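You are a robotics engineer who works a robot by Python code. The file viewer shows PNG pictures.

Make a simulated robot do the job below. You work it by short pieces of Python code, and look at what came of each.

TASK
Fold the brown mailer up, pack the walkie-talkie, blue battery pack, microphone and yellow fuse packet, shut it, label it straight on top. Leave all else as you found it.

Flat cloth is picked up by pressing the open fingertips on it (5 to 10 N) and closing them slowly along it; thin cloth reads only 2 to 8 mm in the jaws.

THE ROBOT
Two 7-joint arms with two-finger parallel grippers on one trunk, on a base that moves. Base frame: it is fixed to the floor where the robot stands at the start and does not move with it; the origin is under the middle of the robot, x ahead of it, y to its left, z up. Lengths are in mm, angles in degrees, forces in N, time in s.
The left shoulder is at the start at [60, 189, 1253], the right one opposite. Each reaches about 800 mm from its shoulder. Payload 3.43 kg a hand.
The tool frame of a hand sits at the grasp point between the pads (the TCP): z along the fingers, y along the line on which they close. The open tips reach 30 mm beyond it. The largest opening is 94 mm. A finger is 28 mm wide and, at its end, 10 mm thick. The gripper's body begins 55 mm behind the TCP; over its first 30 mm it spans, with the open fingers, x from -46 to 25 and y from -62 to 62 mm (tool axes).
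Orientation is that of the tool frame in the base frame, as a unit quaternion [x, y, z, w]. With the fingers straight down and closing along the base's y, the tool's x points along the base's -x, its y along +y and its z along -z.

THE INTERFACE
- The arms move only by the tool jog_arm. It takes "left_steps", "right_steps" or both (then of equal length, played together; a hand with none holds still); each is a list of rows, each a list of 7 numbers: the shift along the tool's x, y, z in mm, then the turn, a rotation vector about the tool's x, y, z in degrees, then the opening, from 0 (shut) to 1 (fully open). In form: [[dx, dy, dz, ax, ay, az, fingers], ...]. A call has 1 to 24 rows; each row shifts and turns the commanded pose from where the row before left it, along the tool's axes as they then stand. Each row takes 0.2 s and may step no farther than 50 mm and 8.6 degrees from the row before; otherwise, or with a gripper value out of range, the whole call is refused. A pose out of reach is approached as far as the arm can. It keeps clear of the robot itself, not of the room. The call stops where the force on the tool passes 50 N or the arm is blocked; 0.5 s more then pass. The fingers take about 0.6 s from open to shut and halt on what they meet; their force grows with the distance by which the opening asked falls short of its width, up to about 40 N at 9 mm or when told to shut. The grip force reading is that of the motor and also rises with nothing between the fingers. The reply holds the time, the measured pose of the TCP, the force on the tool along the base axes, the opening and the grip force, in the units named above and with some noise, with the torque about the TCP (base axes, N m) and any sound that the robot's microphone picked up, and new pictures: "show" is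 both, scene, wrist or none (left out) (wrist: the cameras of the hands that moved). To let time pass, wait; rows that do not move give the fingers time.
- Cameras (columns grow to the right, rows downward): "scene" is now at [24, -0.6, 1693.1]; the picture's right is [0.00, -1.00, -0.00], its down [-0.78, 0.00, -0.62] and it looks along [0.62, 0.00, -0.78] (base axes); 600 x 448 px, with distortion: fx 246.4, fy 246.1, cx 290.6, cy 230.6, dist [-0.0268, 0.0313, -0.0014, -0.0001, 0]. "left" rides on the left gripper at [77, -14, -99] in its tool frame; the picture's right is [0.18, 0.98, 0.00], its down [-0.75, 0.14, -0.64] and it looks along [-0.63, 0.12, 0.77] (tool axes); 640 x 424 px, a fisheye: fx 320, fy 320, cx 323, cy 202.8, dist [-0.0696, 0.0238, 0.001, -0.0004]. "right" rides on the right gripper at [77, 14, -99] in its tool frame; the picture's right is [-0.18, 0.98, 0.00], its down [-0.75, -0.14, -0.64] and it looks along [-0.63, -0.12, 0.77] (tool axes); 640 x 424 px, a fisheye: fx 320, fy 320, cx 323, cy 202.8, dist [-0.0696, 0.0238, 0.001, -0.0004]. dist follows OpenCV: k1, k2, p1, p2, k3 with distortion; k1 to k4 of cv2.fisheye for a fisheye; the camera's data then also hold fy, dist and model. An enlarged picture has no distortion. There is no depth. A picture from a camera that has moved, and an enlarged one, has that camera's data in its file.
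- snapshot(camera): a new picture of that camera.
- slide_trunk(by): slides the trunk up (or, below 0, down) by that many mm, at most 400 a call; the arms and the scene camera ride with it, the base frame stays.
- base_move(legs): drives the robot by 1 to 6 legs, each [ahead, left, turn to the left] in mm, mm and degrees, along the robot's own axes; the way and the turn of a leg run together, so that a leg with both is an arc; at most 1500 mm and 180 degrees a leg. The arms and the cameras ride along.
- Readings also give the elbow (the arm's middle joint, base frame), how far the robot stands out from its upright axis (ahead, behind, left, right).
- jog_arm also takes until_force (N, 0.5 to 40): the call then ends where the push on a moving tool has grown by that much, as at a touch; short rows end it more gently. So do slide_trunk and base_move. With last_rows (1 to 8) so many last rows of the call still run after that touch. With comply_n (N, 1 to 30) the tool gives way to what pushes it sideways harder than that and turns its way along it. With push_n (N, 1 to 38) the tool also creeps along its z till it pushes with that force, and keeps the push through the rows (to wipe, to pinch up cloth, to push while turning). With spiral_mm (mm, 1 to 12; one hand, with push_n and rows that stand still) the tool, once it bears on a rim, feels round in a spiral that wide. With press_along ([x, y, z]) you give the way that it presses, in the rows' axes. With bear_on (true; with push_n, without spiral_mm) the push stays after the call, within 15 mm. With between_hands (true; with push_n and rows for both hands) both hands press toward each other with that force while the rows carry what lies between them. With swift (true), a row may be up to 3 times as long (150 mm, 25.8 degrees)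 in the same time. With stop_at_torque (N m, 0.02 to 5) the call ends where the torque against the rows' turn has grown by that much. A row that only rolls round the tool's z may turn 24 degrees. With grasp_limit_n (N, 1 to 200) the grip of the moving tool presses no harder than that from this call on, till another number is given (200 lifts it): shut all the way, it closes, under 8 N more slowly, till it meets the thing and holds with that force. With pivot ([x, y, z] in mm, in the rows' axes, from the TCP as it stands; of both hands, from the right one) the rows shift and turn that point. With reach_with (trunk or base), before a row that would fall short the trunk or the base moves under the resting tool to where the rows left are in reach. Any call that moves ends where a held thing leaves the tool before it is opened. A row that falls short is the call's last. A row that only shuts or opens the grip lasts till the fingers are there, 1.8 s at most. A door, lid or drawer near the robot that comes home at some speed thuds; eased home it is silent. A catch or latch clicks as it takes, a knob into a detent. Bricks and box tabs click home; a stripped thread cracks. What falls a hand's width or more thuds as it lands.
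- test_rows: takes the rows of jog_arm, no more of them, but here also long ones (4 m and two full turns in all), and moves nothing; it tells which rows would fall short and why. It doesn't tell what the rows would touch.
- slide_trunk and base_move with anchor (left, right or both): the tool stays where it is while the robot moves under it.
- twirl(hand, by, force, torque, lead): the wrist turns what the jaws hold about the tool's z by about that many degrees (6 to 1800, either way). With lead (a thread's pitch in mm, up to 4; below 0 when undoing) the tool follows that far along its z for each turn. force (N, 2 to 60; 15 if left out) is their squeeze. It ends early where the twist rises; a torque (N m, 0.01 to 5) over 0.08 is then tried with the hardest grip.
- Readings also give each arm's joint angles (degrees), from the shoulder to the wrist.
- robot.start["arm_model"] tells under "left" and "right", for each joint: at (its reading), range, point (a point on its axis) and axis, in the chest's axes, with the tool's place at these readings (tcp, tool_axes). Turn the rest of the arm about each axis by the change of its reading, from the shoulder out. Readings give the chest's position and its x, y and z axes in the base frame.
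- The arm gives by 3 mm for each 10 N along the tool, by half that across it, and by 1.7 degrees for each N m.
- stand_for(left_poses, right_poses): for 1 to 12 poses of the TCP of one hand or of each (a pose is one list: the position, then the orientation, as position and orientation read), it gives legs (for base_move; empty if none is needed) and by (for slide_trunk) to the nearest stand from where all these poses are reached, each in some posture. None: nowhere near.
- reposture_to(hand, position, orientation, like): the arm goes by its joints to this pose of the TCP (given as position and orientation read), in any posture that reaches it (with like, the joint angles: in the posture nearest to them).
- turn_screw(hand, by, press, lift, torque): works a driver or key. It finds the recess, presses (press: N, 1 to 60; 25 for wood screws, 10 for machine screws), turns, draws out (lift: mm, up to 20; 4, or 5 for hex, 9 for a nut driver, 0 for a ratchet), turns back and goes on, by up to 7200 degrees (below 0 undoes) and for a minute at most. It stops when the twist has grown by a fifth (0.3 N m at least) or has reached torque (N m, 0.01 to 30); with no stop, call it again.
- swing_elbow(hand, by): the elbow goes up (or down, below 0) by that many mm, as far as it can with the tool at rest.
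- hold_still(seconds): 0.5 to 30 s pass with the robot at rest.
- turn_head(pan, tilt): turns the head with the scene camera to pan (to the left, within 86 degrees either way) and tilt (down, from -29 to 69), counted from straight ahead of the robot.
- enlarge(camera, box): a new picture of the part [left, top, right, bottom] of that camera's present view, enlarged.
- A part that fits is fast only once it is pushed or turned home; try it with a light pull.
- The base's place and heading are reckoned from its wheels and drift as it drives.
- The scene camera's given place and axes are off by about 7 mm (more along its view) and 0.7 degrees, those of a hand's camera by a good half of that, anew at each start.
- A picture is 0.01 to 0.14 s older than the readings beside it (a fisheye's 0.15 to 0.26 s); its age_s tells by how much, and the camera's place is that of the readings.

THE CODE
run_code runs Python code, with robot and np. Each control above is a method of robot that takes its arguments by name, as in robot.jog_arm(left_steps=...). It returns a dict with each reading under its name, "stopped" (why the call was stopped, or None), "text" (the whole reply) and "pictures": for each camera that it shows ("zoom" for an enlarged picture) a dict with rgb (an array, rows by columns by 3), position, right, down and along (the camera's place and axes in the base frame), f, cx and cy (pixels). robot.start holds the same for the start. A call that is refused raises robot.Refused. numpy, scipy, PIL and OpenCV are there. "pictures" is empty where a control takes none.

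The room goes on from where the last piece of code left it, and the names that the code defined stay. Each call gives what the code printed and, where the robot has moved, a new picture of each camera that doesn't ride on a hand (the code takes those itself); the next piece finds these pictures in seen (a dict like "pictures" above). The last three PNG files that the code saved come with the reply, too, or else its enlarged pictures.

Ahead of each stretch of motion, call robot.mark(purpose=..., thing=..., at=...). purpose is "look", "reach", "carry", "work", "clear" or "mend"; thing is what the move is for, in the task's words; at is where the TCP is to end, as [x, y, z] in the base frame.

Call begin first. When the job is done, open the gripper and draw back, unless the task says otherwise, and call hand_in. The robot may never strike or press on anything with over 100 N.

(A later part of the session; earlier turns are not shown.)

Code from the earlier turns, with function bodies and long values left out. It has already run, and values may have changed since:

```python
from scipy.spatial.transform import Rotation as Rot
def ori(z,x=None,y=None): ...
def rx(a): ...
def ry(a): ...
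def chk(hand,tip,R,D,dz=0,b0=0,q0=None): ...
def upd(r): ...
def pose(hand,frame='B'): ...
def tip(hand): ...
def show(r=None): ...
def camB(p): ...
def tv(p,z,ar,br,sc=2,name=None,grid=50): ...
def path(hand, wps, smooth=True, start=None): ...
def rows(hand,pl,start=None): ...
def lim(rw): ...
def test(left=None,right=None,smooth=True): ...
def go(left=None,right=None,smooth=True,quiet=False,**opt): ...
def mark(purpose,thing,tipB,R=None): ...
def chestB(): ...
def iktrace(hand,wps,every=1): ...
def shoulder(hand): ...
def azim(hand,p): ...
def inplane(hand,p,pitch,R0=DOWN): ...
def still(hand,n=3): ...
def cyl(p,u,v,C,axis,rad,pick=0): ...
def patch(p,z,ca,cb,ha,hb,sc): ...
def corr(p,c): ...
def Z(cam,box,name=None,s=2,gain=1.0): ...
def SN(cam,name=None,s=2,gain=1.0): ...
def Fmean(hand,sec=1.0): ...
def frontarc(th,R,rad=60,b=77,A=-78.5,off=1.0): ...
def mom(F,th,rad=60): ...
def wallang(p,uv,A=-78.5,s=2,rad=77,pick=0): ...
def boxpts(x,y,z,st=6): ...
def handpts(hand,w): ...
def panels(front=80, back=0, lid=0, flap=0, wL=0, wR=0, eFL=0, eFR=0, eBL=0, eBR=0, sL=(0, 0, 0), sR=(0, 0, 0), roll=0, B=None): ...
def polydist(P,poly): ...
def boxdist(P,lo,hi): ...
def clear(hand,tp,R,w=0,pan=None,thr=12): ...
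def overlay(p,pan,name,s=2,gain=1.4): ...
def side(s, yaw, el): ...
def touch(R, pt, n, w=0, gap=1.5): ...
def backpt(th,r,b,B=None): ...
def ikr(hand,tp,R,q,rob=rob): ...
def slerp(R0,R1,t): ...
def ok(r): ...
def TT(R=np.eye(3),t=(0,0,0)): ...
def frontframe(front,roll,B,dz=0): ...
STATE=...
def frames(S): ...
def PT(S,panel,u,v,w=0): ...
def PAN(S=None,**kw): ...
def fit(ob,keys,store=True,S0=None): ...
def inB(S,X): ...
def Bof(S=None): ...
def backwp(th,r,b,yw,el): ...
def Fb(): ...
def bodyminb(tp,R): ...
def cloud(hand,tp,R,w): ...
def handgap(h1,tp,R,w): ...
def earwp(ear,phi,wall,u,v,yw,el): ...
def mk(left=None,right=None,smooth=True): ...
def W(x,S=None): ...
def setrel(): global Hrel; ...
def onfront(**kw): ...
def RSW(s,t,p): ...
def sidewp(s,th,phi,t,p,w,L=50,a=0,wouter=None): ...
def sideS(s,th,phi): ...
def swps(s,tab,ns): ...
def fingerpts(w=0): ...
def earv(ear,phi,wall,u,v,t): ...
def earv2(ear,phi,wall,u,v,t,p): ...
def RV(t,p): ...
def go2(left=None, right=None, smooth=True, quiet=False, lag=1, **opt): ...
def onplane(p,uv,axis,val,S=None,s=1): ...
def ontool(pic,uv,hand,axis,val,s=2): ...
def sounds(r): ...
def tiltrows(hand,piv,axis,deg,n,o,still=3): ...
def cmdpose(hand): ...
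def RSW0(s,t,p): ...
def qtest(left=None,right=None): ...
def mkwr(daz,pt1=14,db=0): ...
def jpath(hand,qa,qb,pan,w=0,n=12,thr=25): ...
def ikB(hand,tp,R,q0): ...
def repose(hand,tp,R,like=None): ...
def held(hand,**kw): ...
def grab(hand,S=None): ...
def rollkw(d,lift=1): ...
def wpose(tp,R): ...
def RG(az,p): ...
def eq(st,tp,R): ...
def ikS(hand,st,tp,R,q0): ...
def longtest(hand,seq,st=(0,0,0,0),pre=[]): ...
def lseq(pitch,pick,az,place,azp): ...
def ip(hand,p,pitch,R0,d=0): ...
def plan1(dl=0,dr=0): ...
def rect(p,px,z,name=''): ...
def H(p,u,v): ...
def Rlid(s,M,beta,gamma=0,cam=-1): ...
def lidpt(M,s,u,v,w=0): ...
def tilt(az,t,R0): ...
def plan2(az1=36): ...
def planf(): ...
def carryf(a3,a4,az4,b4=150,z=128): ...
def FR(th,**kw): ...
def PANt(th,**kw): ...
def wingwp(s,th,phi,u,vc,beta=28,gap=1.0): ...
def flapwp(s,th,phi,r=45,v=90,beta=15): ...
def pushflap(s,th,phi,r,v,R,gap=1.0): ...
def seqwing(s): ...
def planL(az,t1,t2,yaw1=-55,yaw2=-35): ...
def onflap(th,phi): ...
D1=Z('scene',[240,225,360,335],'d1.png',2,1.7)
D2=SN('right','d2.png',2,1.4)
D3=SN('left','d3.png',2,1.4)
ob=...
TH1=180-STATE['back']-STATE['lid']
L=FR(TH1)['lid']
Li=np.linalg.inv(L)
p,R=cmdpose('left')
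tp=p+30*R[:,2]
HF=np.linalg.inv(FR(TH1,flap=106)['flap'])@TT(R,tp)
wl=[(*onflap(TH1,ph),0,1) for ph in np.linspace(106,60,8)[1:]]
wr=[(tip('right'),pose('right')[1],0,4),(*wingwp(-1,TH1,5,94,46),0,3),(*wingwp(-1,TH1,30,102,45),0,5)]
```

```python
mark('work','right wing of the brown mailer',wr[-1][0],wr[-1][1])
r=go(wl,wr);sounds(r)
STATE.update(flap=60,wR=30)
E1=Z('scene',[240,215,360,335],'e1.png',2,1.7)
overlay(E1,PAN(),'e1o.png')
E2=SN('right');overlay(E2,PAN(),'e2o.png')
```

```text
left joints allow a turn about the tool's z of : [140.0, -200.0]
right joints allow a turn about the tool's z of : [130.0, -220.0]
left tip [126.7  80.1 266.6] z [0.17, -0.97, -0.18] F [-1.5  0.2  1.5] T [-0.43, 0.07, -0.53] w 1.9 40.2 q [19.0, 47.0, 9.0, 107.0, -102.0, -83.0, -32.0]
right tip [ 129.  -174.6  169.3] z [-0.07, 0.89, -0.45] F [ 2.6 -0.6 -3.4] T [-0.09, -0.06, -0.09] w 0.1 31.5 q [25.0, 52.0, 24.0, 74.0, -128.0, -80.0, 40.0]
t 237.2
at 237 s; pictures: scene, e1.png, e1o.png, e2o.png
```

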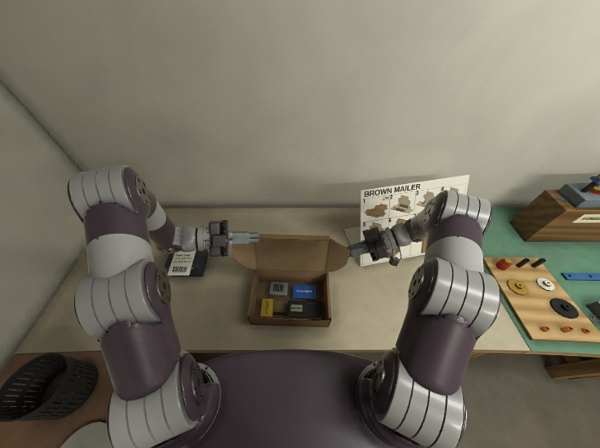

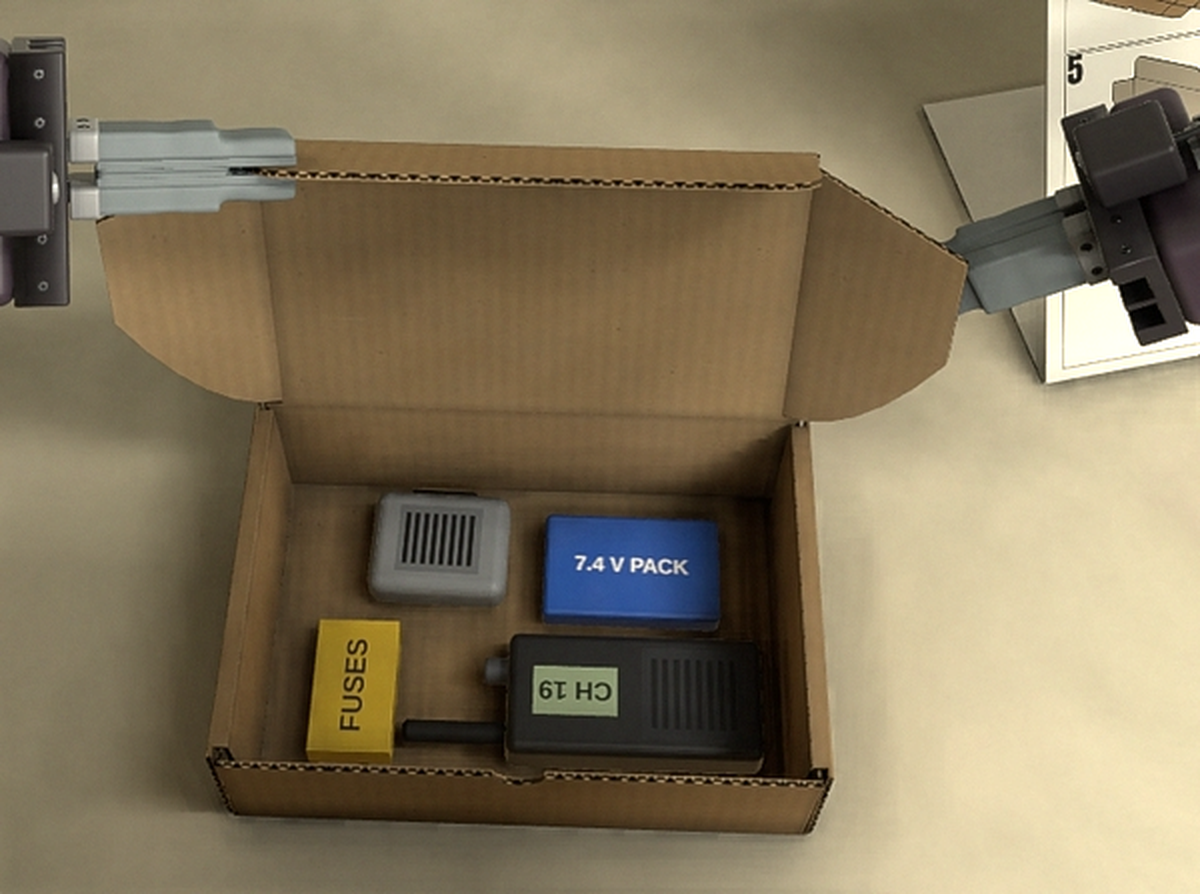

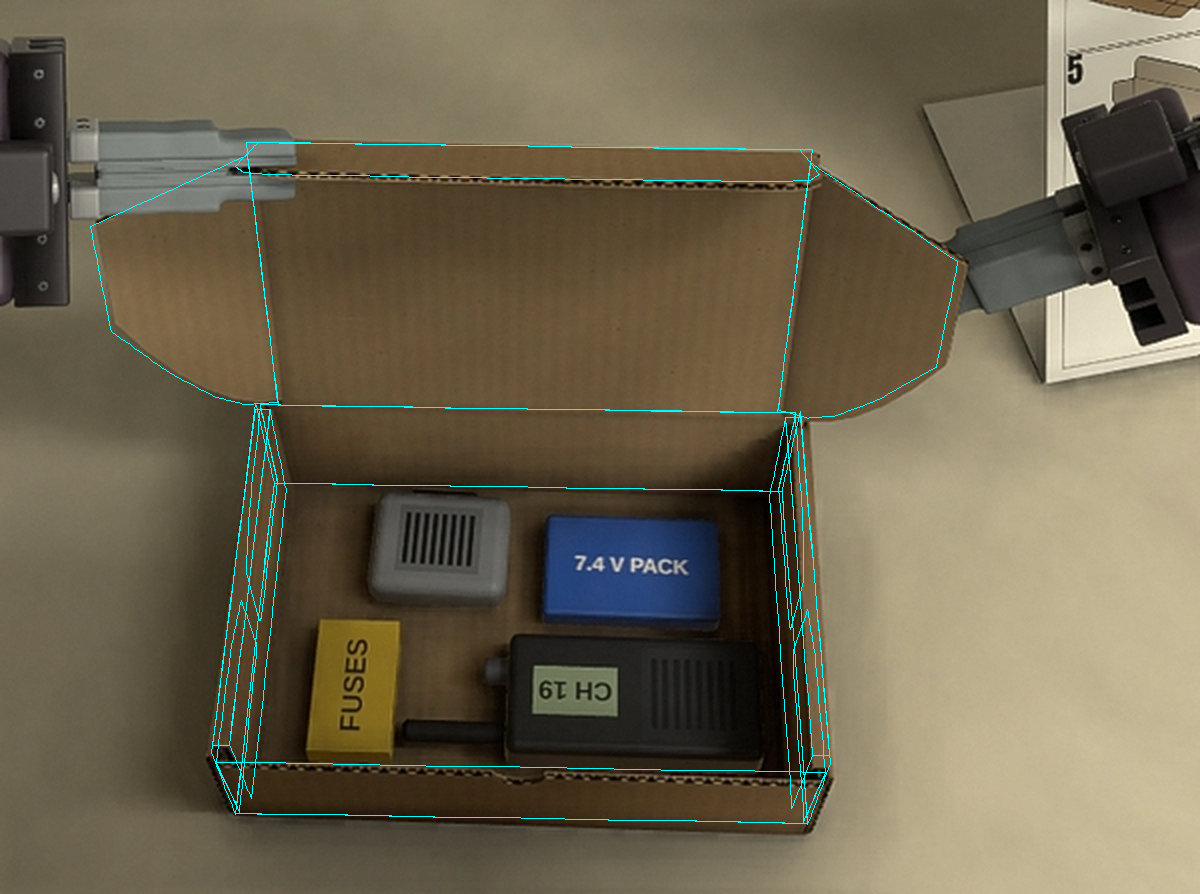

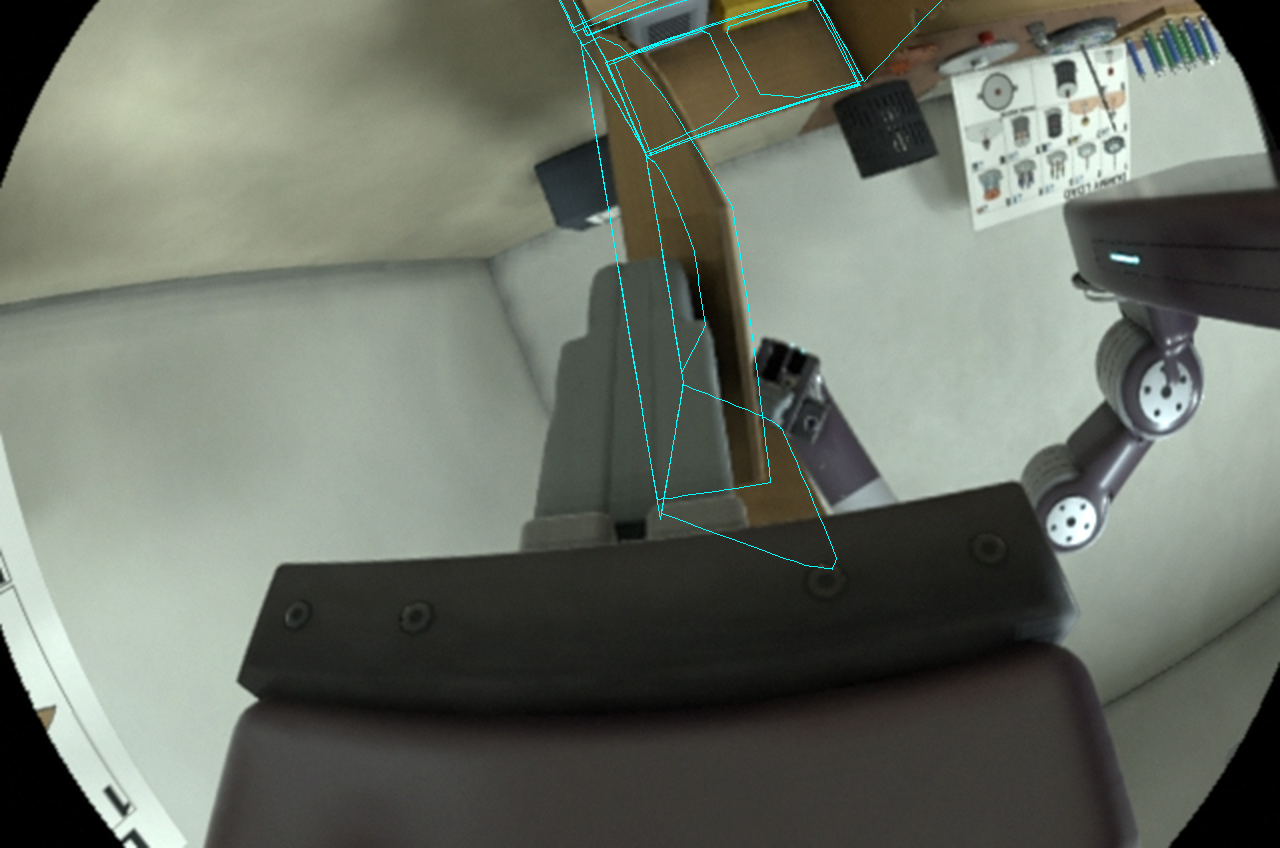

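```python
ob=[(E1,(212,760),'front',-77.3,125.5,0),(E1,(829,781),'front',-77.3,-125.5,0),
(E1,(232,813),'base',-82,127,-1),(E1,(808,833),'base',-82,-127,-1),
(E1,(292,483),'base',80,119,1),(E1,(772,496),'base',80,-119,1),
(E1,(282,402),'lid',1,117,1),(E1,(785,416),'lid',1,-117,1),
(E1,(820,155),'lid',160,-117,0),
(E1,(968,264),'wR',130,-68,0),(E1,(946,364),'wR',68,-68,0),
(E1,(98,223),'wL',130,68,0),(E1,(115,322),'wL',68,68,0),(E2,(730,207),'wR',68,-68,0)]
fit(ob,['a','b','yaw','lid','wL','wR'])
TH1=180-STATE['back']-STATE['lid'];print(TH1)
wr=[(*wingwp(-1,TH1,ph,u,v),0,n) for ph,u,v,n in [(50,108,43,3),(75,116,40,3),(98,122,37,4)]]
print(qtest(None,wr))
mark('work','right wing of the brown mailer',wr[-1][0],wr[-1][1])
r=go(None,wr);sounds(r)
STATE.update(wR=98)
E1=Z('scene',[240,215,360,335],'e1.png',2,1.7)
overlay(E1,PAN(),'e1o.png')
E2=SN('right');overlay(E2,PAN(),'e2o.png')
```

```text
{'a': 43.0, 'b': -10.1, 'yaw': -2.5, 'lid': -12.1, 'wL': 15.4, 'wR': 25.6} res [1.3 1.7 1.9 1.1 1.4 1.1 0.7 1.3 0.5 0.8 1.2 1.5 1.3 1.3]
102.32709983782895
(True, {'right_steps': (10, (7.2, 0.3))}, 'every row is in reach')
right joints allow a turn about the tool's z of : [130.0, -220.0]
left tip [127.4  81.3 265.8] z [0.18, -0.97, -0.19] F [-0.4  2.4 -0.5] T [-0.13, 0.11, -0.14] w 1.9 40.7 q [19.0, 47.0, 9.0, 108.0, -102.0, -82.0, -33.0]
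right tip [ 101.1 -132.7  192.9] z [-0.06, 0.89, -0.46] F [-0.7 -2.2 -1.8] T [-0.02, 0.02, -0.04] w 0.1 30.9 q [21.0, 42.0, 28.0, 86.0, -124.0, -75.0, 37.0]
t 239.7
at 240 s; pictures: scene, e1.png, e1o.png, e2o.png
```

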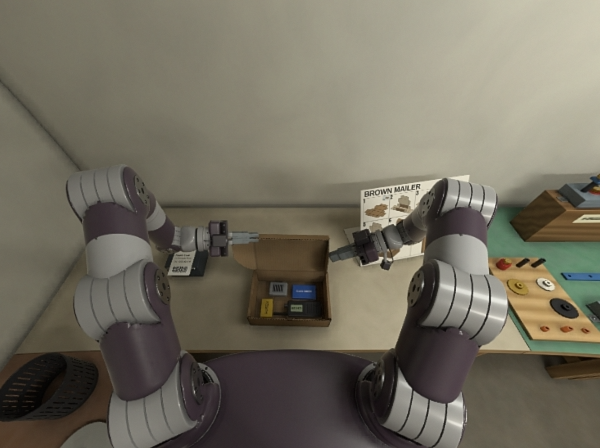

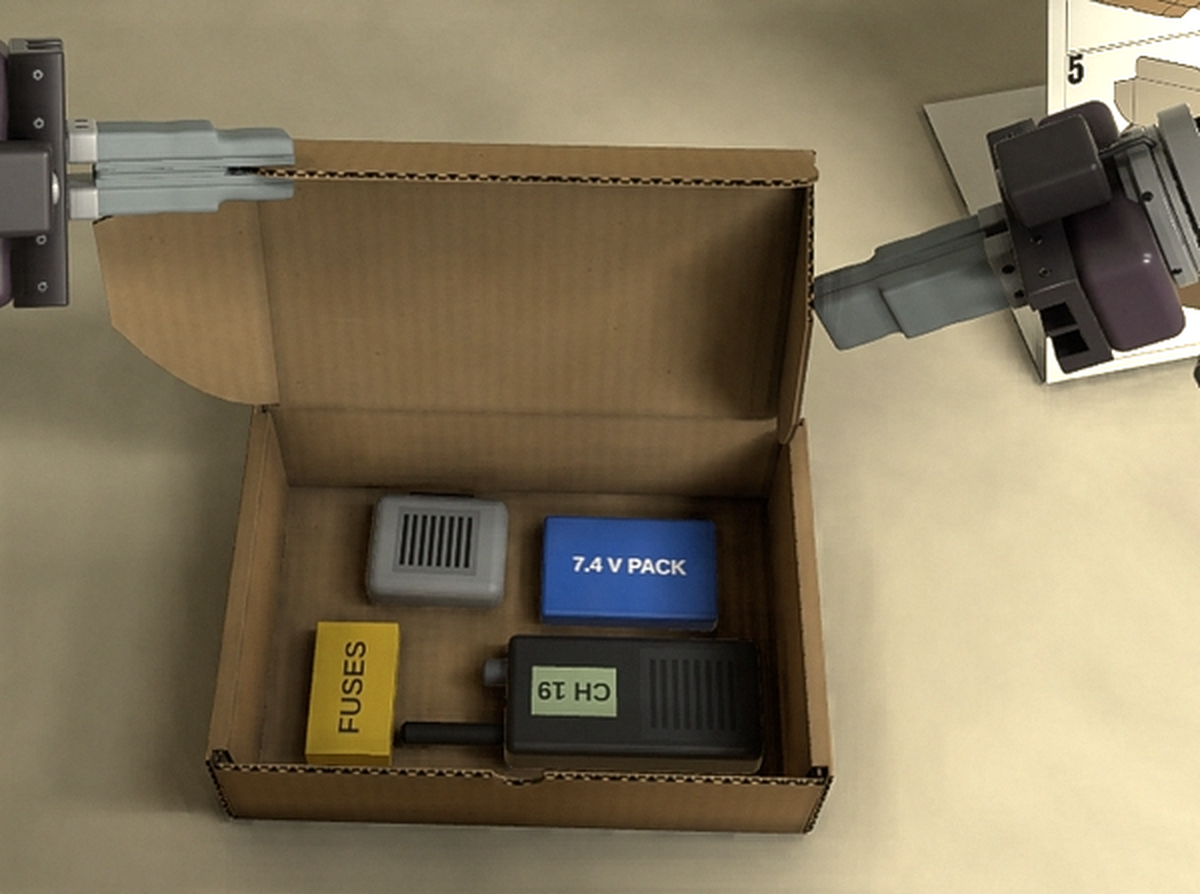

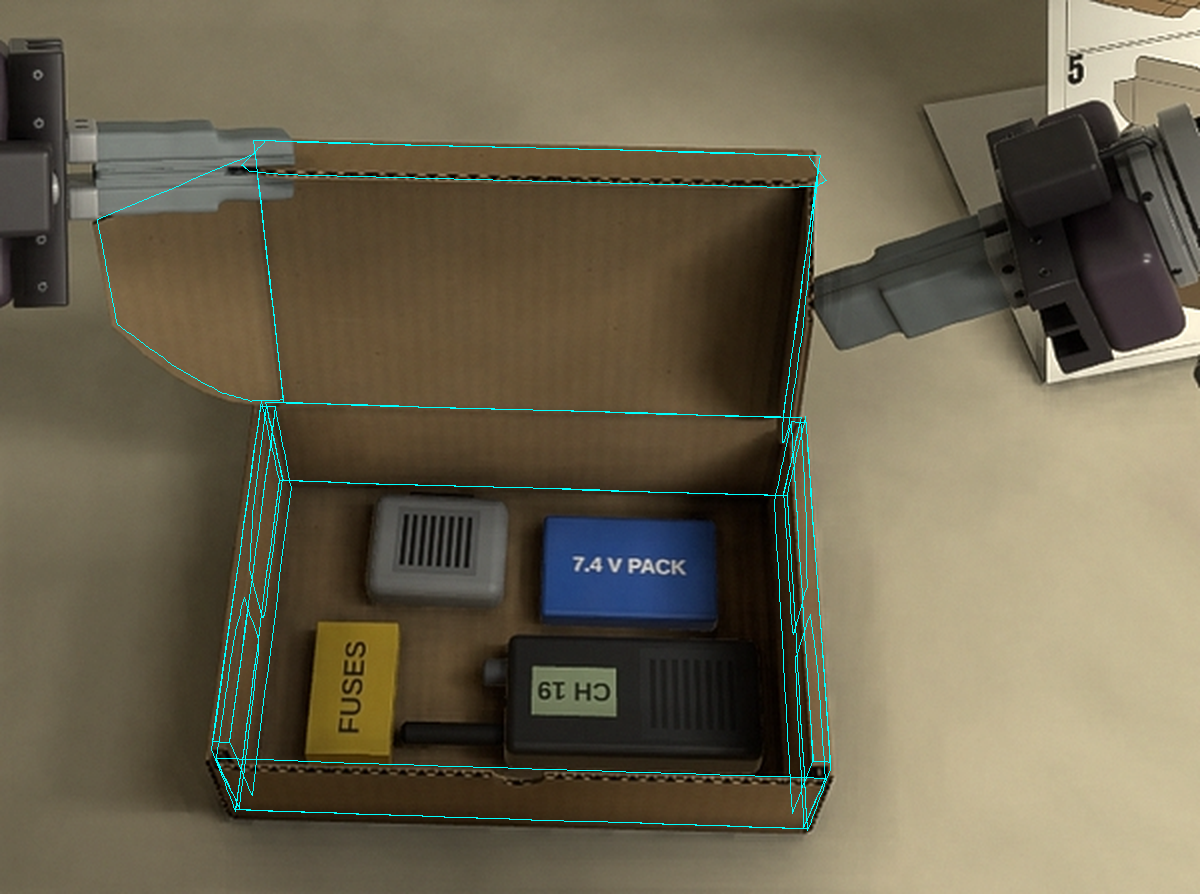

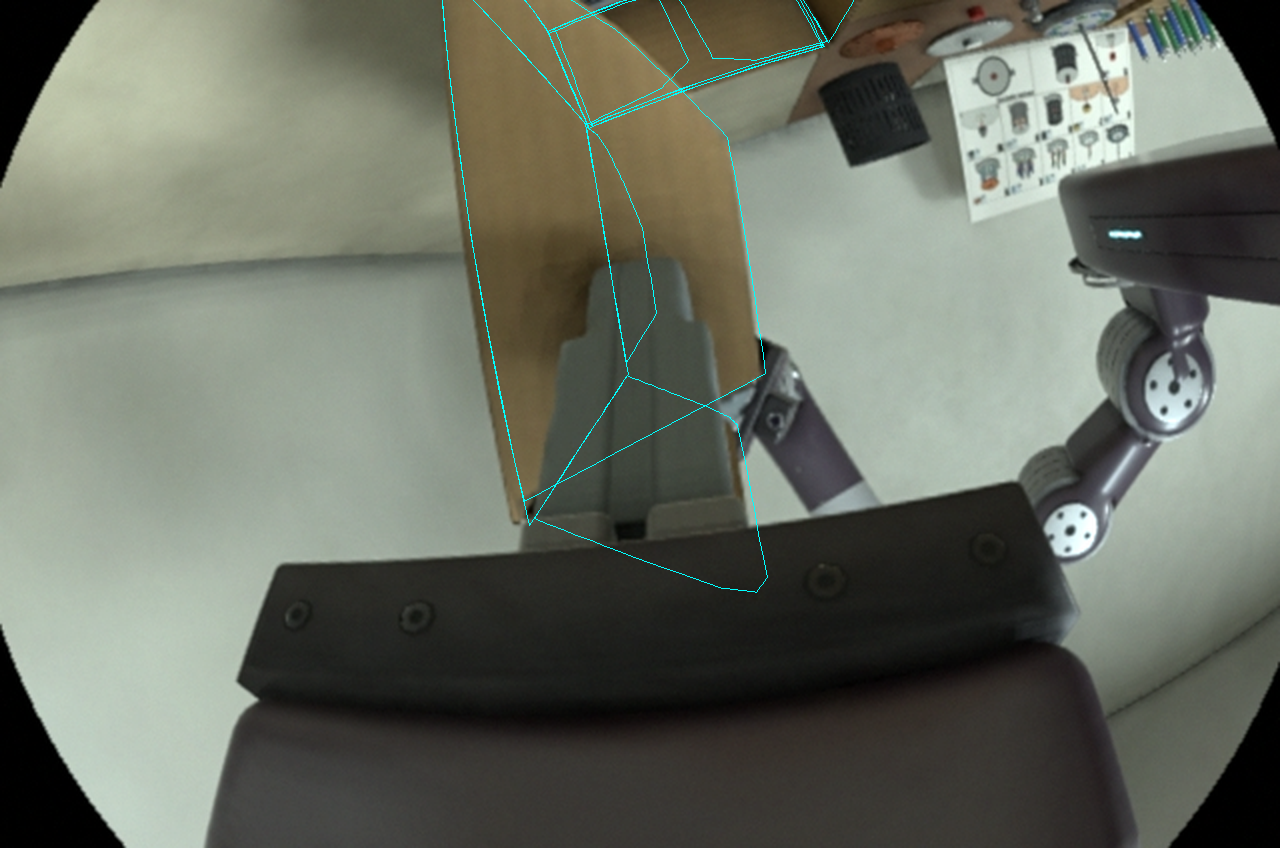

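```python
ob=[(E1,(210,764),'front',-77.3,125.5,0),(E1,(829,780),'front',-77.3,-125.5,0),
(E1,(230,817),'base',-82,127,-1),(E1,(808,833),'base',-82,-127,-1),
(E1,(288,486),'base',80,119,1),(E1,(768,497),'base',80,-119,1),
(E1,(279,404),'lid',1,117,1),(E1,(815,152),'lid',160,-117,0),
(E1,(94,224),'wL',130,68,0),(E1,(111,324),'wL',68,68,0),(E2,(726,136),'wR',68,-68,1),(E2,(515,521),'lid',160,-117,0),(E1,(783,442),'wR',68,-68,0)]
fit(ob,['a','b','yaw','lid','wL','wR'])
TH1=180-STATE['back']-STATE['lid'];print(TH1)
L=FR(TH1)['lid'];RL1=Rlid(1,L,28);p,R=pose('left');tp=tip('left')
print((np.linalg.inv(L)@np.r_[tp,1])[:3],np.degrees(Rot.from_matrix(R.T@RL1).magnitude()))
def sweepcheck(hand,wps,pan,thr=8,keys=None):
    for i,(p_,R_,o) in enumerate(path(hand,wps)):
        c=clear(hand,p_+30*R_[:,2],R_,o*94,pan if keys is None else {k:pan[k] for k in keys},thr)
        if c: print(i+1,p_+30*R_[:,2],c)
wl=[(tp,R,0.2,2),(lidpt(L,1,188,136,38),slerp(R,RL1,0.15),0.2,2),(lidpt(L,1,170,166,-12),slerp(R,RL1,0.62),0,4),(lidpt(L,1,125,168,-18),slerp(R,RL1,0.92),0,3),(lidpt(L,1,96,166,-10),RL1,0,2)]
test(wl);sweepcheck('left',wl,PAN(),10,['lid','flap','wL','rimL','back'])
iktrace('left',wl,2)
```

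```text
{'a': 41.7, 'b': -8.7, 'yaw': -2.2, 'lid': -12.7, 'wL': 15.1, 'wR': 97.9} res [1.2 2.2 1.9 1.6 1.7 0.8 1.2 1.  1.5 1.4 1.4 3.7 5.6]
102.90496198875688
[182.7  93.2  41.2] 61.44057607655161
{'left_steps': (13, (np.float64(24.6), np.float64(7.2)))}
every row is in reach
1 [127.4  81.3 265.8] {'tip/flap': 2, 'finger/flap': 3}
2 [127.4  81.3 265.8] {'tip/flap': 7, 'finger/flap': 7}
3 [129.3  99.8 268. ] {'tip/flap': 5}
13 [160.7 153.  169.8] {'tip/wL': 10, 'finger/wL': 8}
1 [  19.3   47.5    8.8  107.3 -101.8  -82.   -32.4] 0.0
3 [  21.5   47.6    7.3  106.  -105.4  -81.8  -25.5] 0.0
5 [  24.3   50.     3.5   99.9 -112.7  -82.1   -7.4] 0.0
7 [  23.1   57.    -0.8   88.7 -118.3  -83.    14.5] 0.0
9 [  21.9   62.4   -2.8   82.  -123.2  -83.9   30.5] 0.0
11 [  20.9   68.1   -3.7   76.4 -127.5  -84.9   43.2] 0.0
13 [  20.8   70.2   -2.7   76.6 -129.1  -83.6   45.3] 0.0
at 240 s; pictures: scene
```

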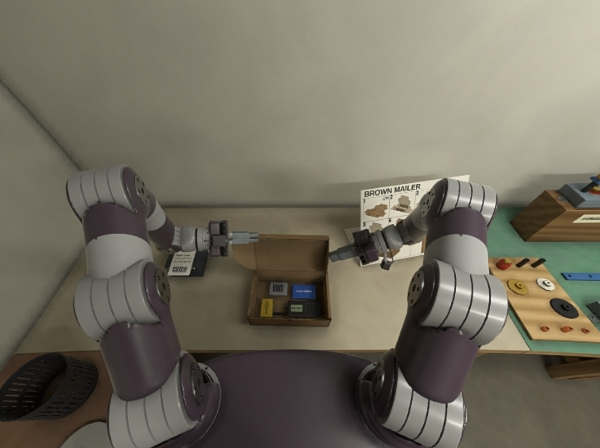

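```python
mark('reach','left wing of the brown mailer',wl[-1][0],RL1)
r=go(wl);sounds(r)
E1=Z('scene',[230,215,350,335],'e1.png',2,1.7)
overlay(E1,PAN(),'e1o.png')
E3=SN('left');overlay(E3,PAN(),'e3o.png')
E2=SN('right')
```

```text
left joints allow a turn about the tool's z of : [220.0, -120.0]
left tip [160.3 153.7 169.7] z [-0.14, -0.88, -0.46] F [-0.1 -0.9  0.1] T [-0.01, -0.01, 0.02] w 0.1 30.3 q [21.0, 69.0, -1.0, 77.0, -129.0, -83.0, 45.0]
right tip [ 101.4 -132.5  193.2] z [-0.06, 0.89, -0.46] F [ 0.5 -1.   0.8] T [-0.0, -0.01, -0.06] w 0.1 31.0 q [21.0, 42.0, 28.0, 86.0, -123.0, -75.0, 37.0]
t 243.2
at 243 s; pictures: scene, e1.png, e1o.png, e3o.png
```

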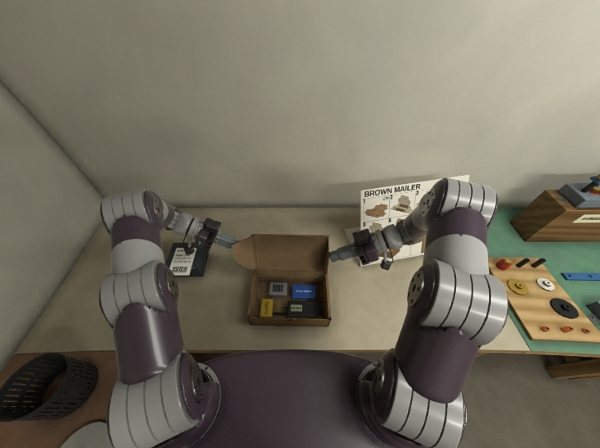

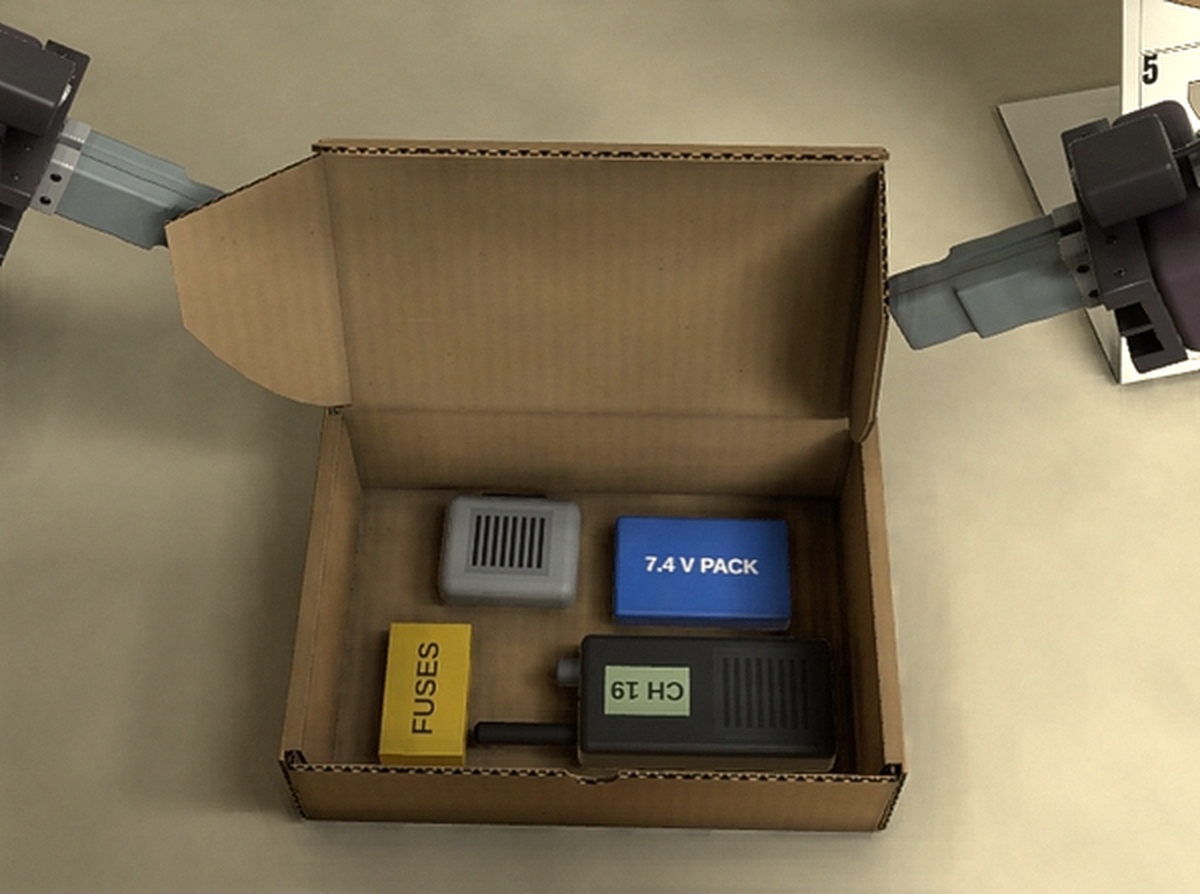

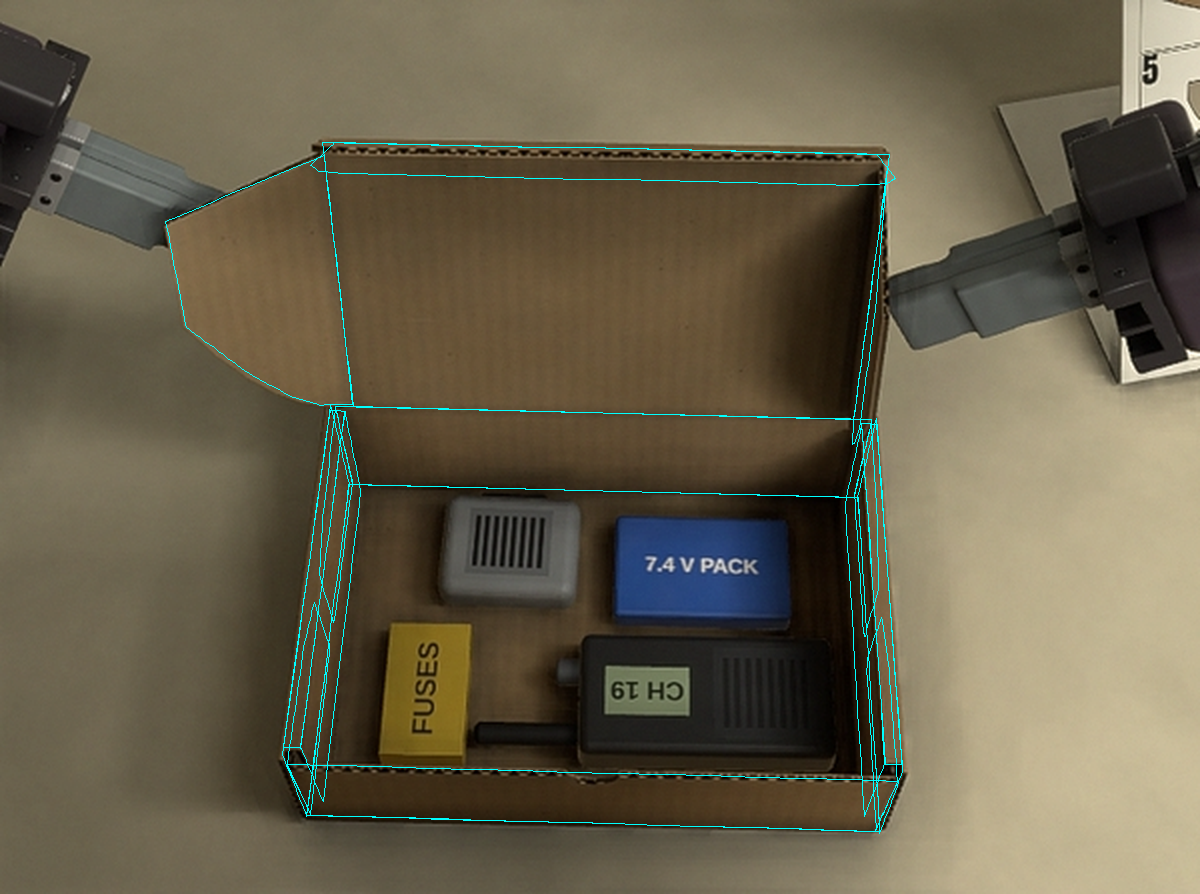

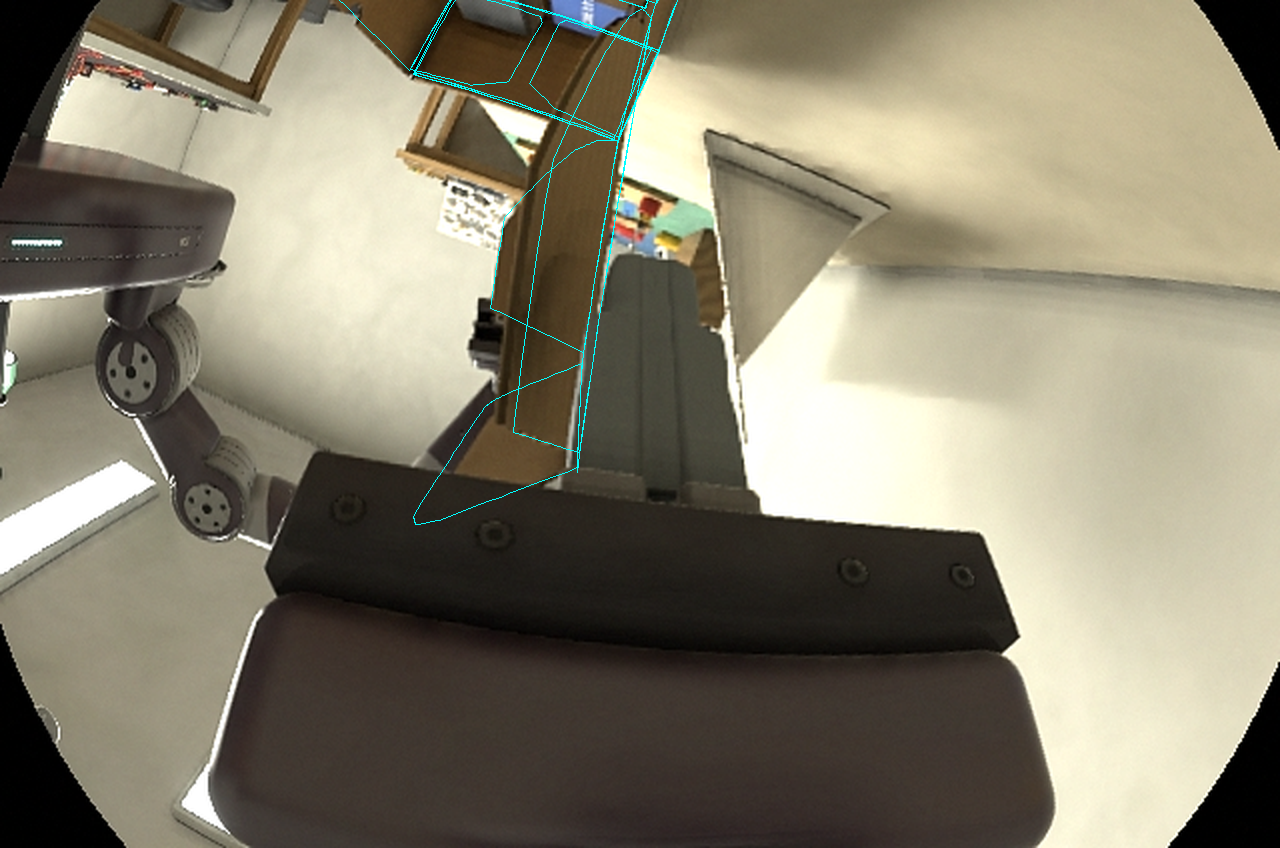

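```python
STATE.update(flap=50,yaw=-2.0,b=-8.3)
wl=[(*wingwp(1,TH1,ph,u,v),0,n) for ph,u,v,n in [(22,104,47,2),(42,110,45,3),(62,114,43,3)]]
print(qtest(wl))
mark('work','left wing of the brown mailer',wl[-1][0],wl[-1][1])
r=go(wl);sounds(r)
STATE.update(wL=62)
E1=Z('scene',[230,215,350,335],'e1.png',2,1.7)
overlay(E1,PAN(),'e1o.png')
E3=SN('left');overlay(E3,PAN(),'e3o.png')
E2=SN('right')
```

```text
(True, {'left_steps': (8, (10.9, 0.1))}, 'every row is in reach')
left joints allow a turn about the tool's z of : [210.0, -130.0]
left tip [122.3 133.9 185. ] z [-0.14, -0.88, -0.46] F [ 0.7  4.7 -1.6] T [0.04, 0.02, 0.01] w 0.1 30.5 q [20.0, 59.0, 3.0, 90.0, -128.0, -78.0, 39.0]
right tip [ 101.5 -132.4  193.3] z [-0.06, 0.88, -0.46] F [ 0.6 -2.6  0.7] T [-0.02, -0.0, -0.03] w 0.1 31.3 q [21.0, 42.0, 28.0, 86.0, -123.0, -75.0, 37.0]
t 245.2
at 245 s; pictures: scene, e1.png, e1o.png, e3o.png
```

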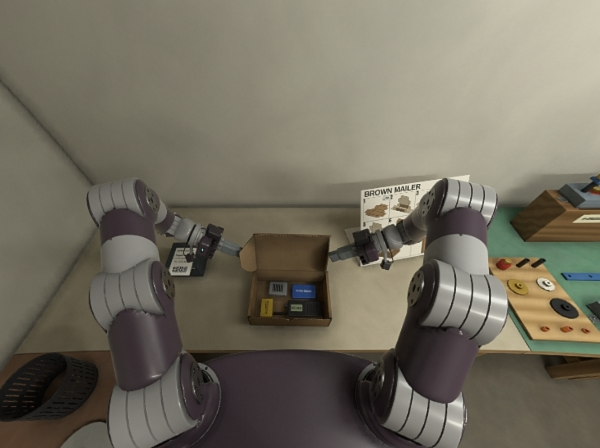

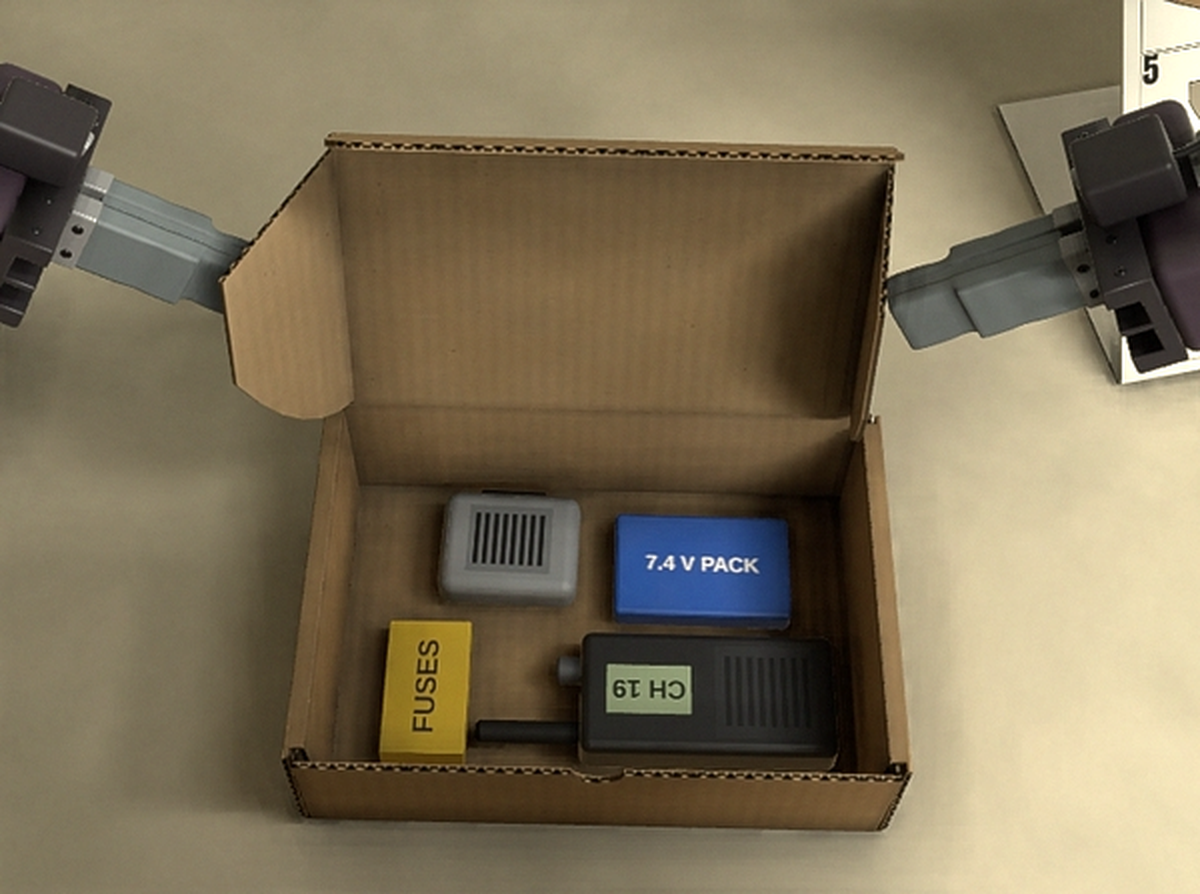

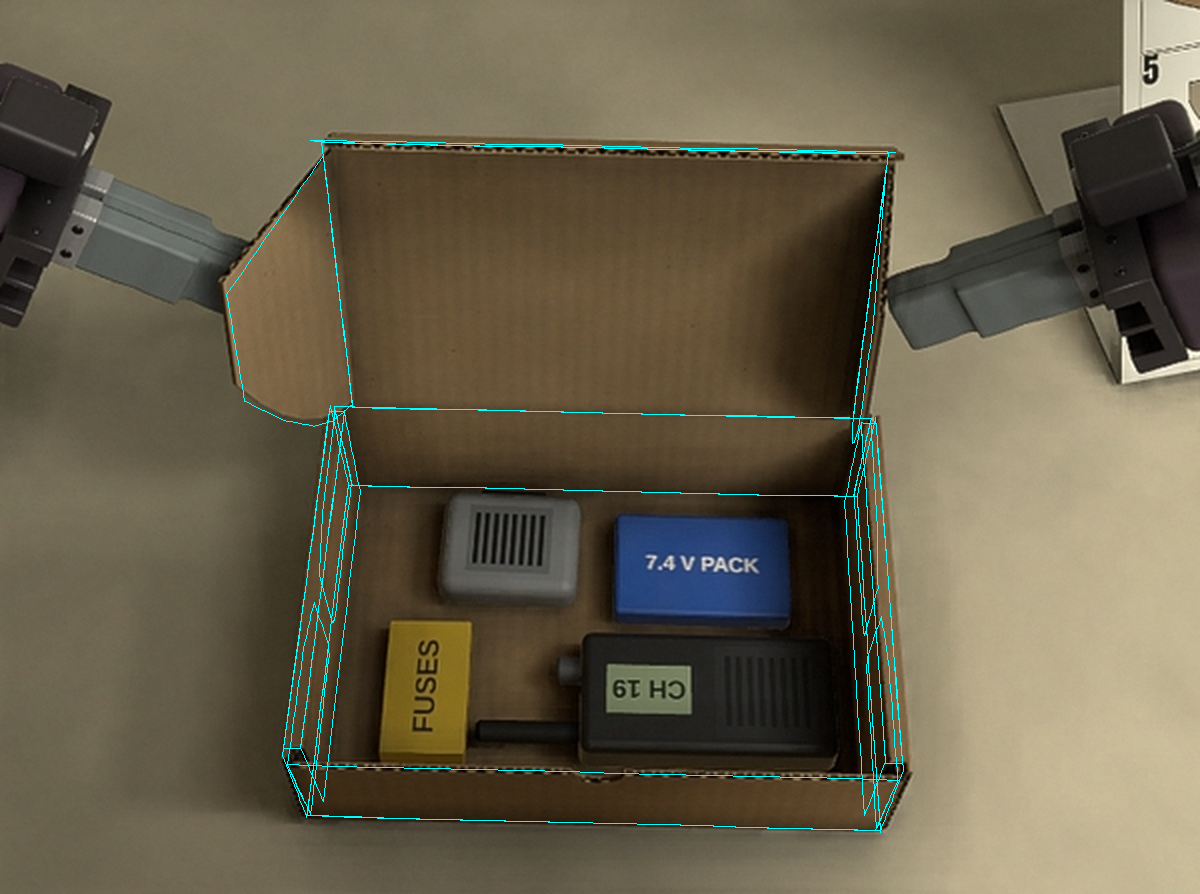

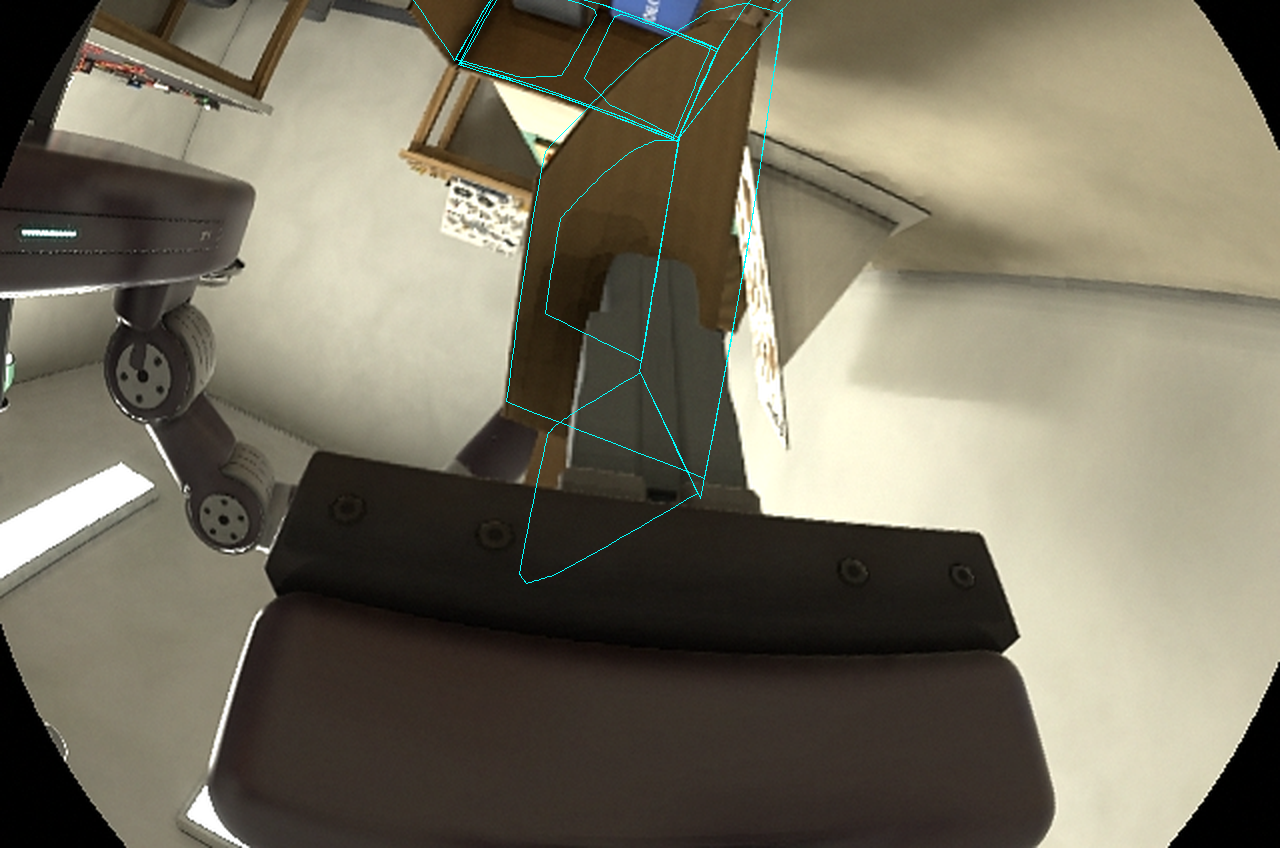

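```python
print((np.linalg.inv(FR(TH1)['lid'])@np.r_[tip('right'),1])[:3], (np.linalg.inv(FR(TH1)['lid'])@np.r_[wingwp(-1,TH1,98,122,37)[0],1])[:3])
wl=[(*wingwp(1,th,ph,u,v),0,n) for th,ph,u,v,n in [(TH1,82,119,42,3),(TH1-1,100,122,39,3),(91,100,122,38,3),(80,100,122,38,3)]]
wr=[(tip('right'),pose('right')[1],0,3)]+[(*wingwp(-1,th,ph,u,v),0,n) for th,ph,u,v,n in [(TH1-1,99,122,37,3),(91,100,122,37,3),(80,100,122,38,3)]]
print(qtest(wl,wr))
mark('work','left wing and lid of the brown mailer',wl[-1][0],wl[-1][1])
r=go(wl,wr);sounds(r)
TH1=80;STATE.update(wL=100,wR=100,lid=180-STATE['back']-TH1)
E1=Z('scene',[230,215,350,335],'e1.png',2,1.7)
overlay(E1,PAN(),'e1o.png')
E3=SN('left');overlay(E3,PAN(),'e3o.png')
E2=SN('right')
```

```text
[ 107.9 -122.    42.7] [ 110.1 -119.6   41.9]
(True, {'left_steps': (12, (8.7, 3.7)), 'right_steps': (12, (10.0, 3.7))}, 'every row is in reach')
left joints allow a turn about the tool's z of : [170.0, -170.0]
right joints allow a turn about the tool's z of : [170.0, -190.0]
left tip [ 66.1 111.3 179. ] z [0.06, -0.89, -0.46] F [ 0.9  3.4 -1.3] T [0.04, 0.03, 0.06] w 0.1 30.6 q [23.0, 46.0, 14.0, 110.0, -113.0, -66.0, -2.0]
right tip [  56.8 -128.2  180.7] z [0.11, 0.88, -0.47] F [ 0.8 -1.9 -1.1] T [-0.02, -0.01, 0.0] w 0.1 30.9 q [25.0, 30.0, 40.0, 98.0, -113.0, -66.0, 1.0]
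t 248.1
at 248 s; pictures: scene, e1.png, e1o.png, e3o.png
```

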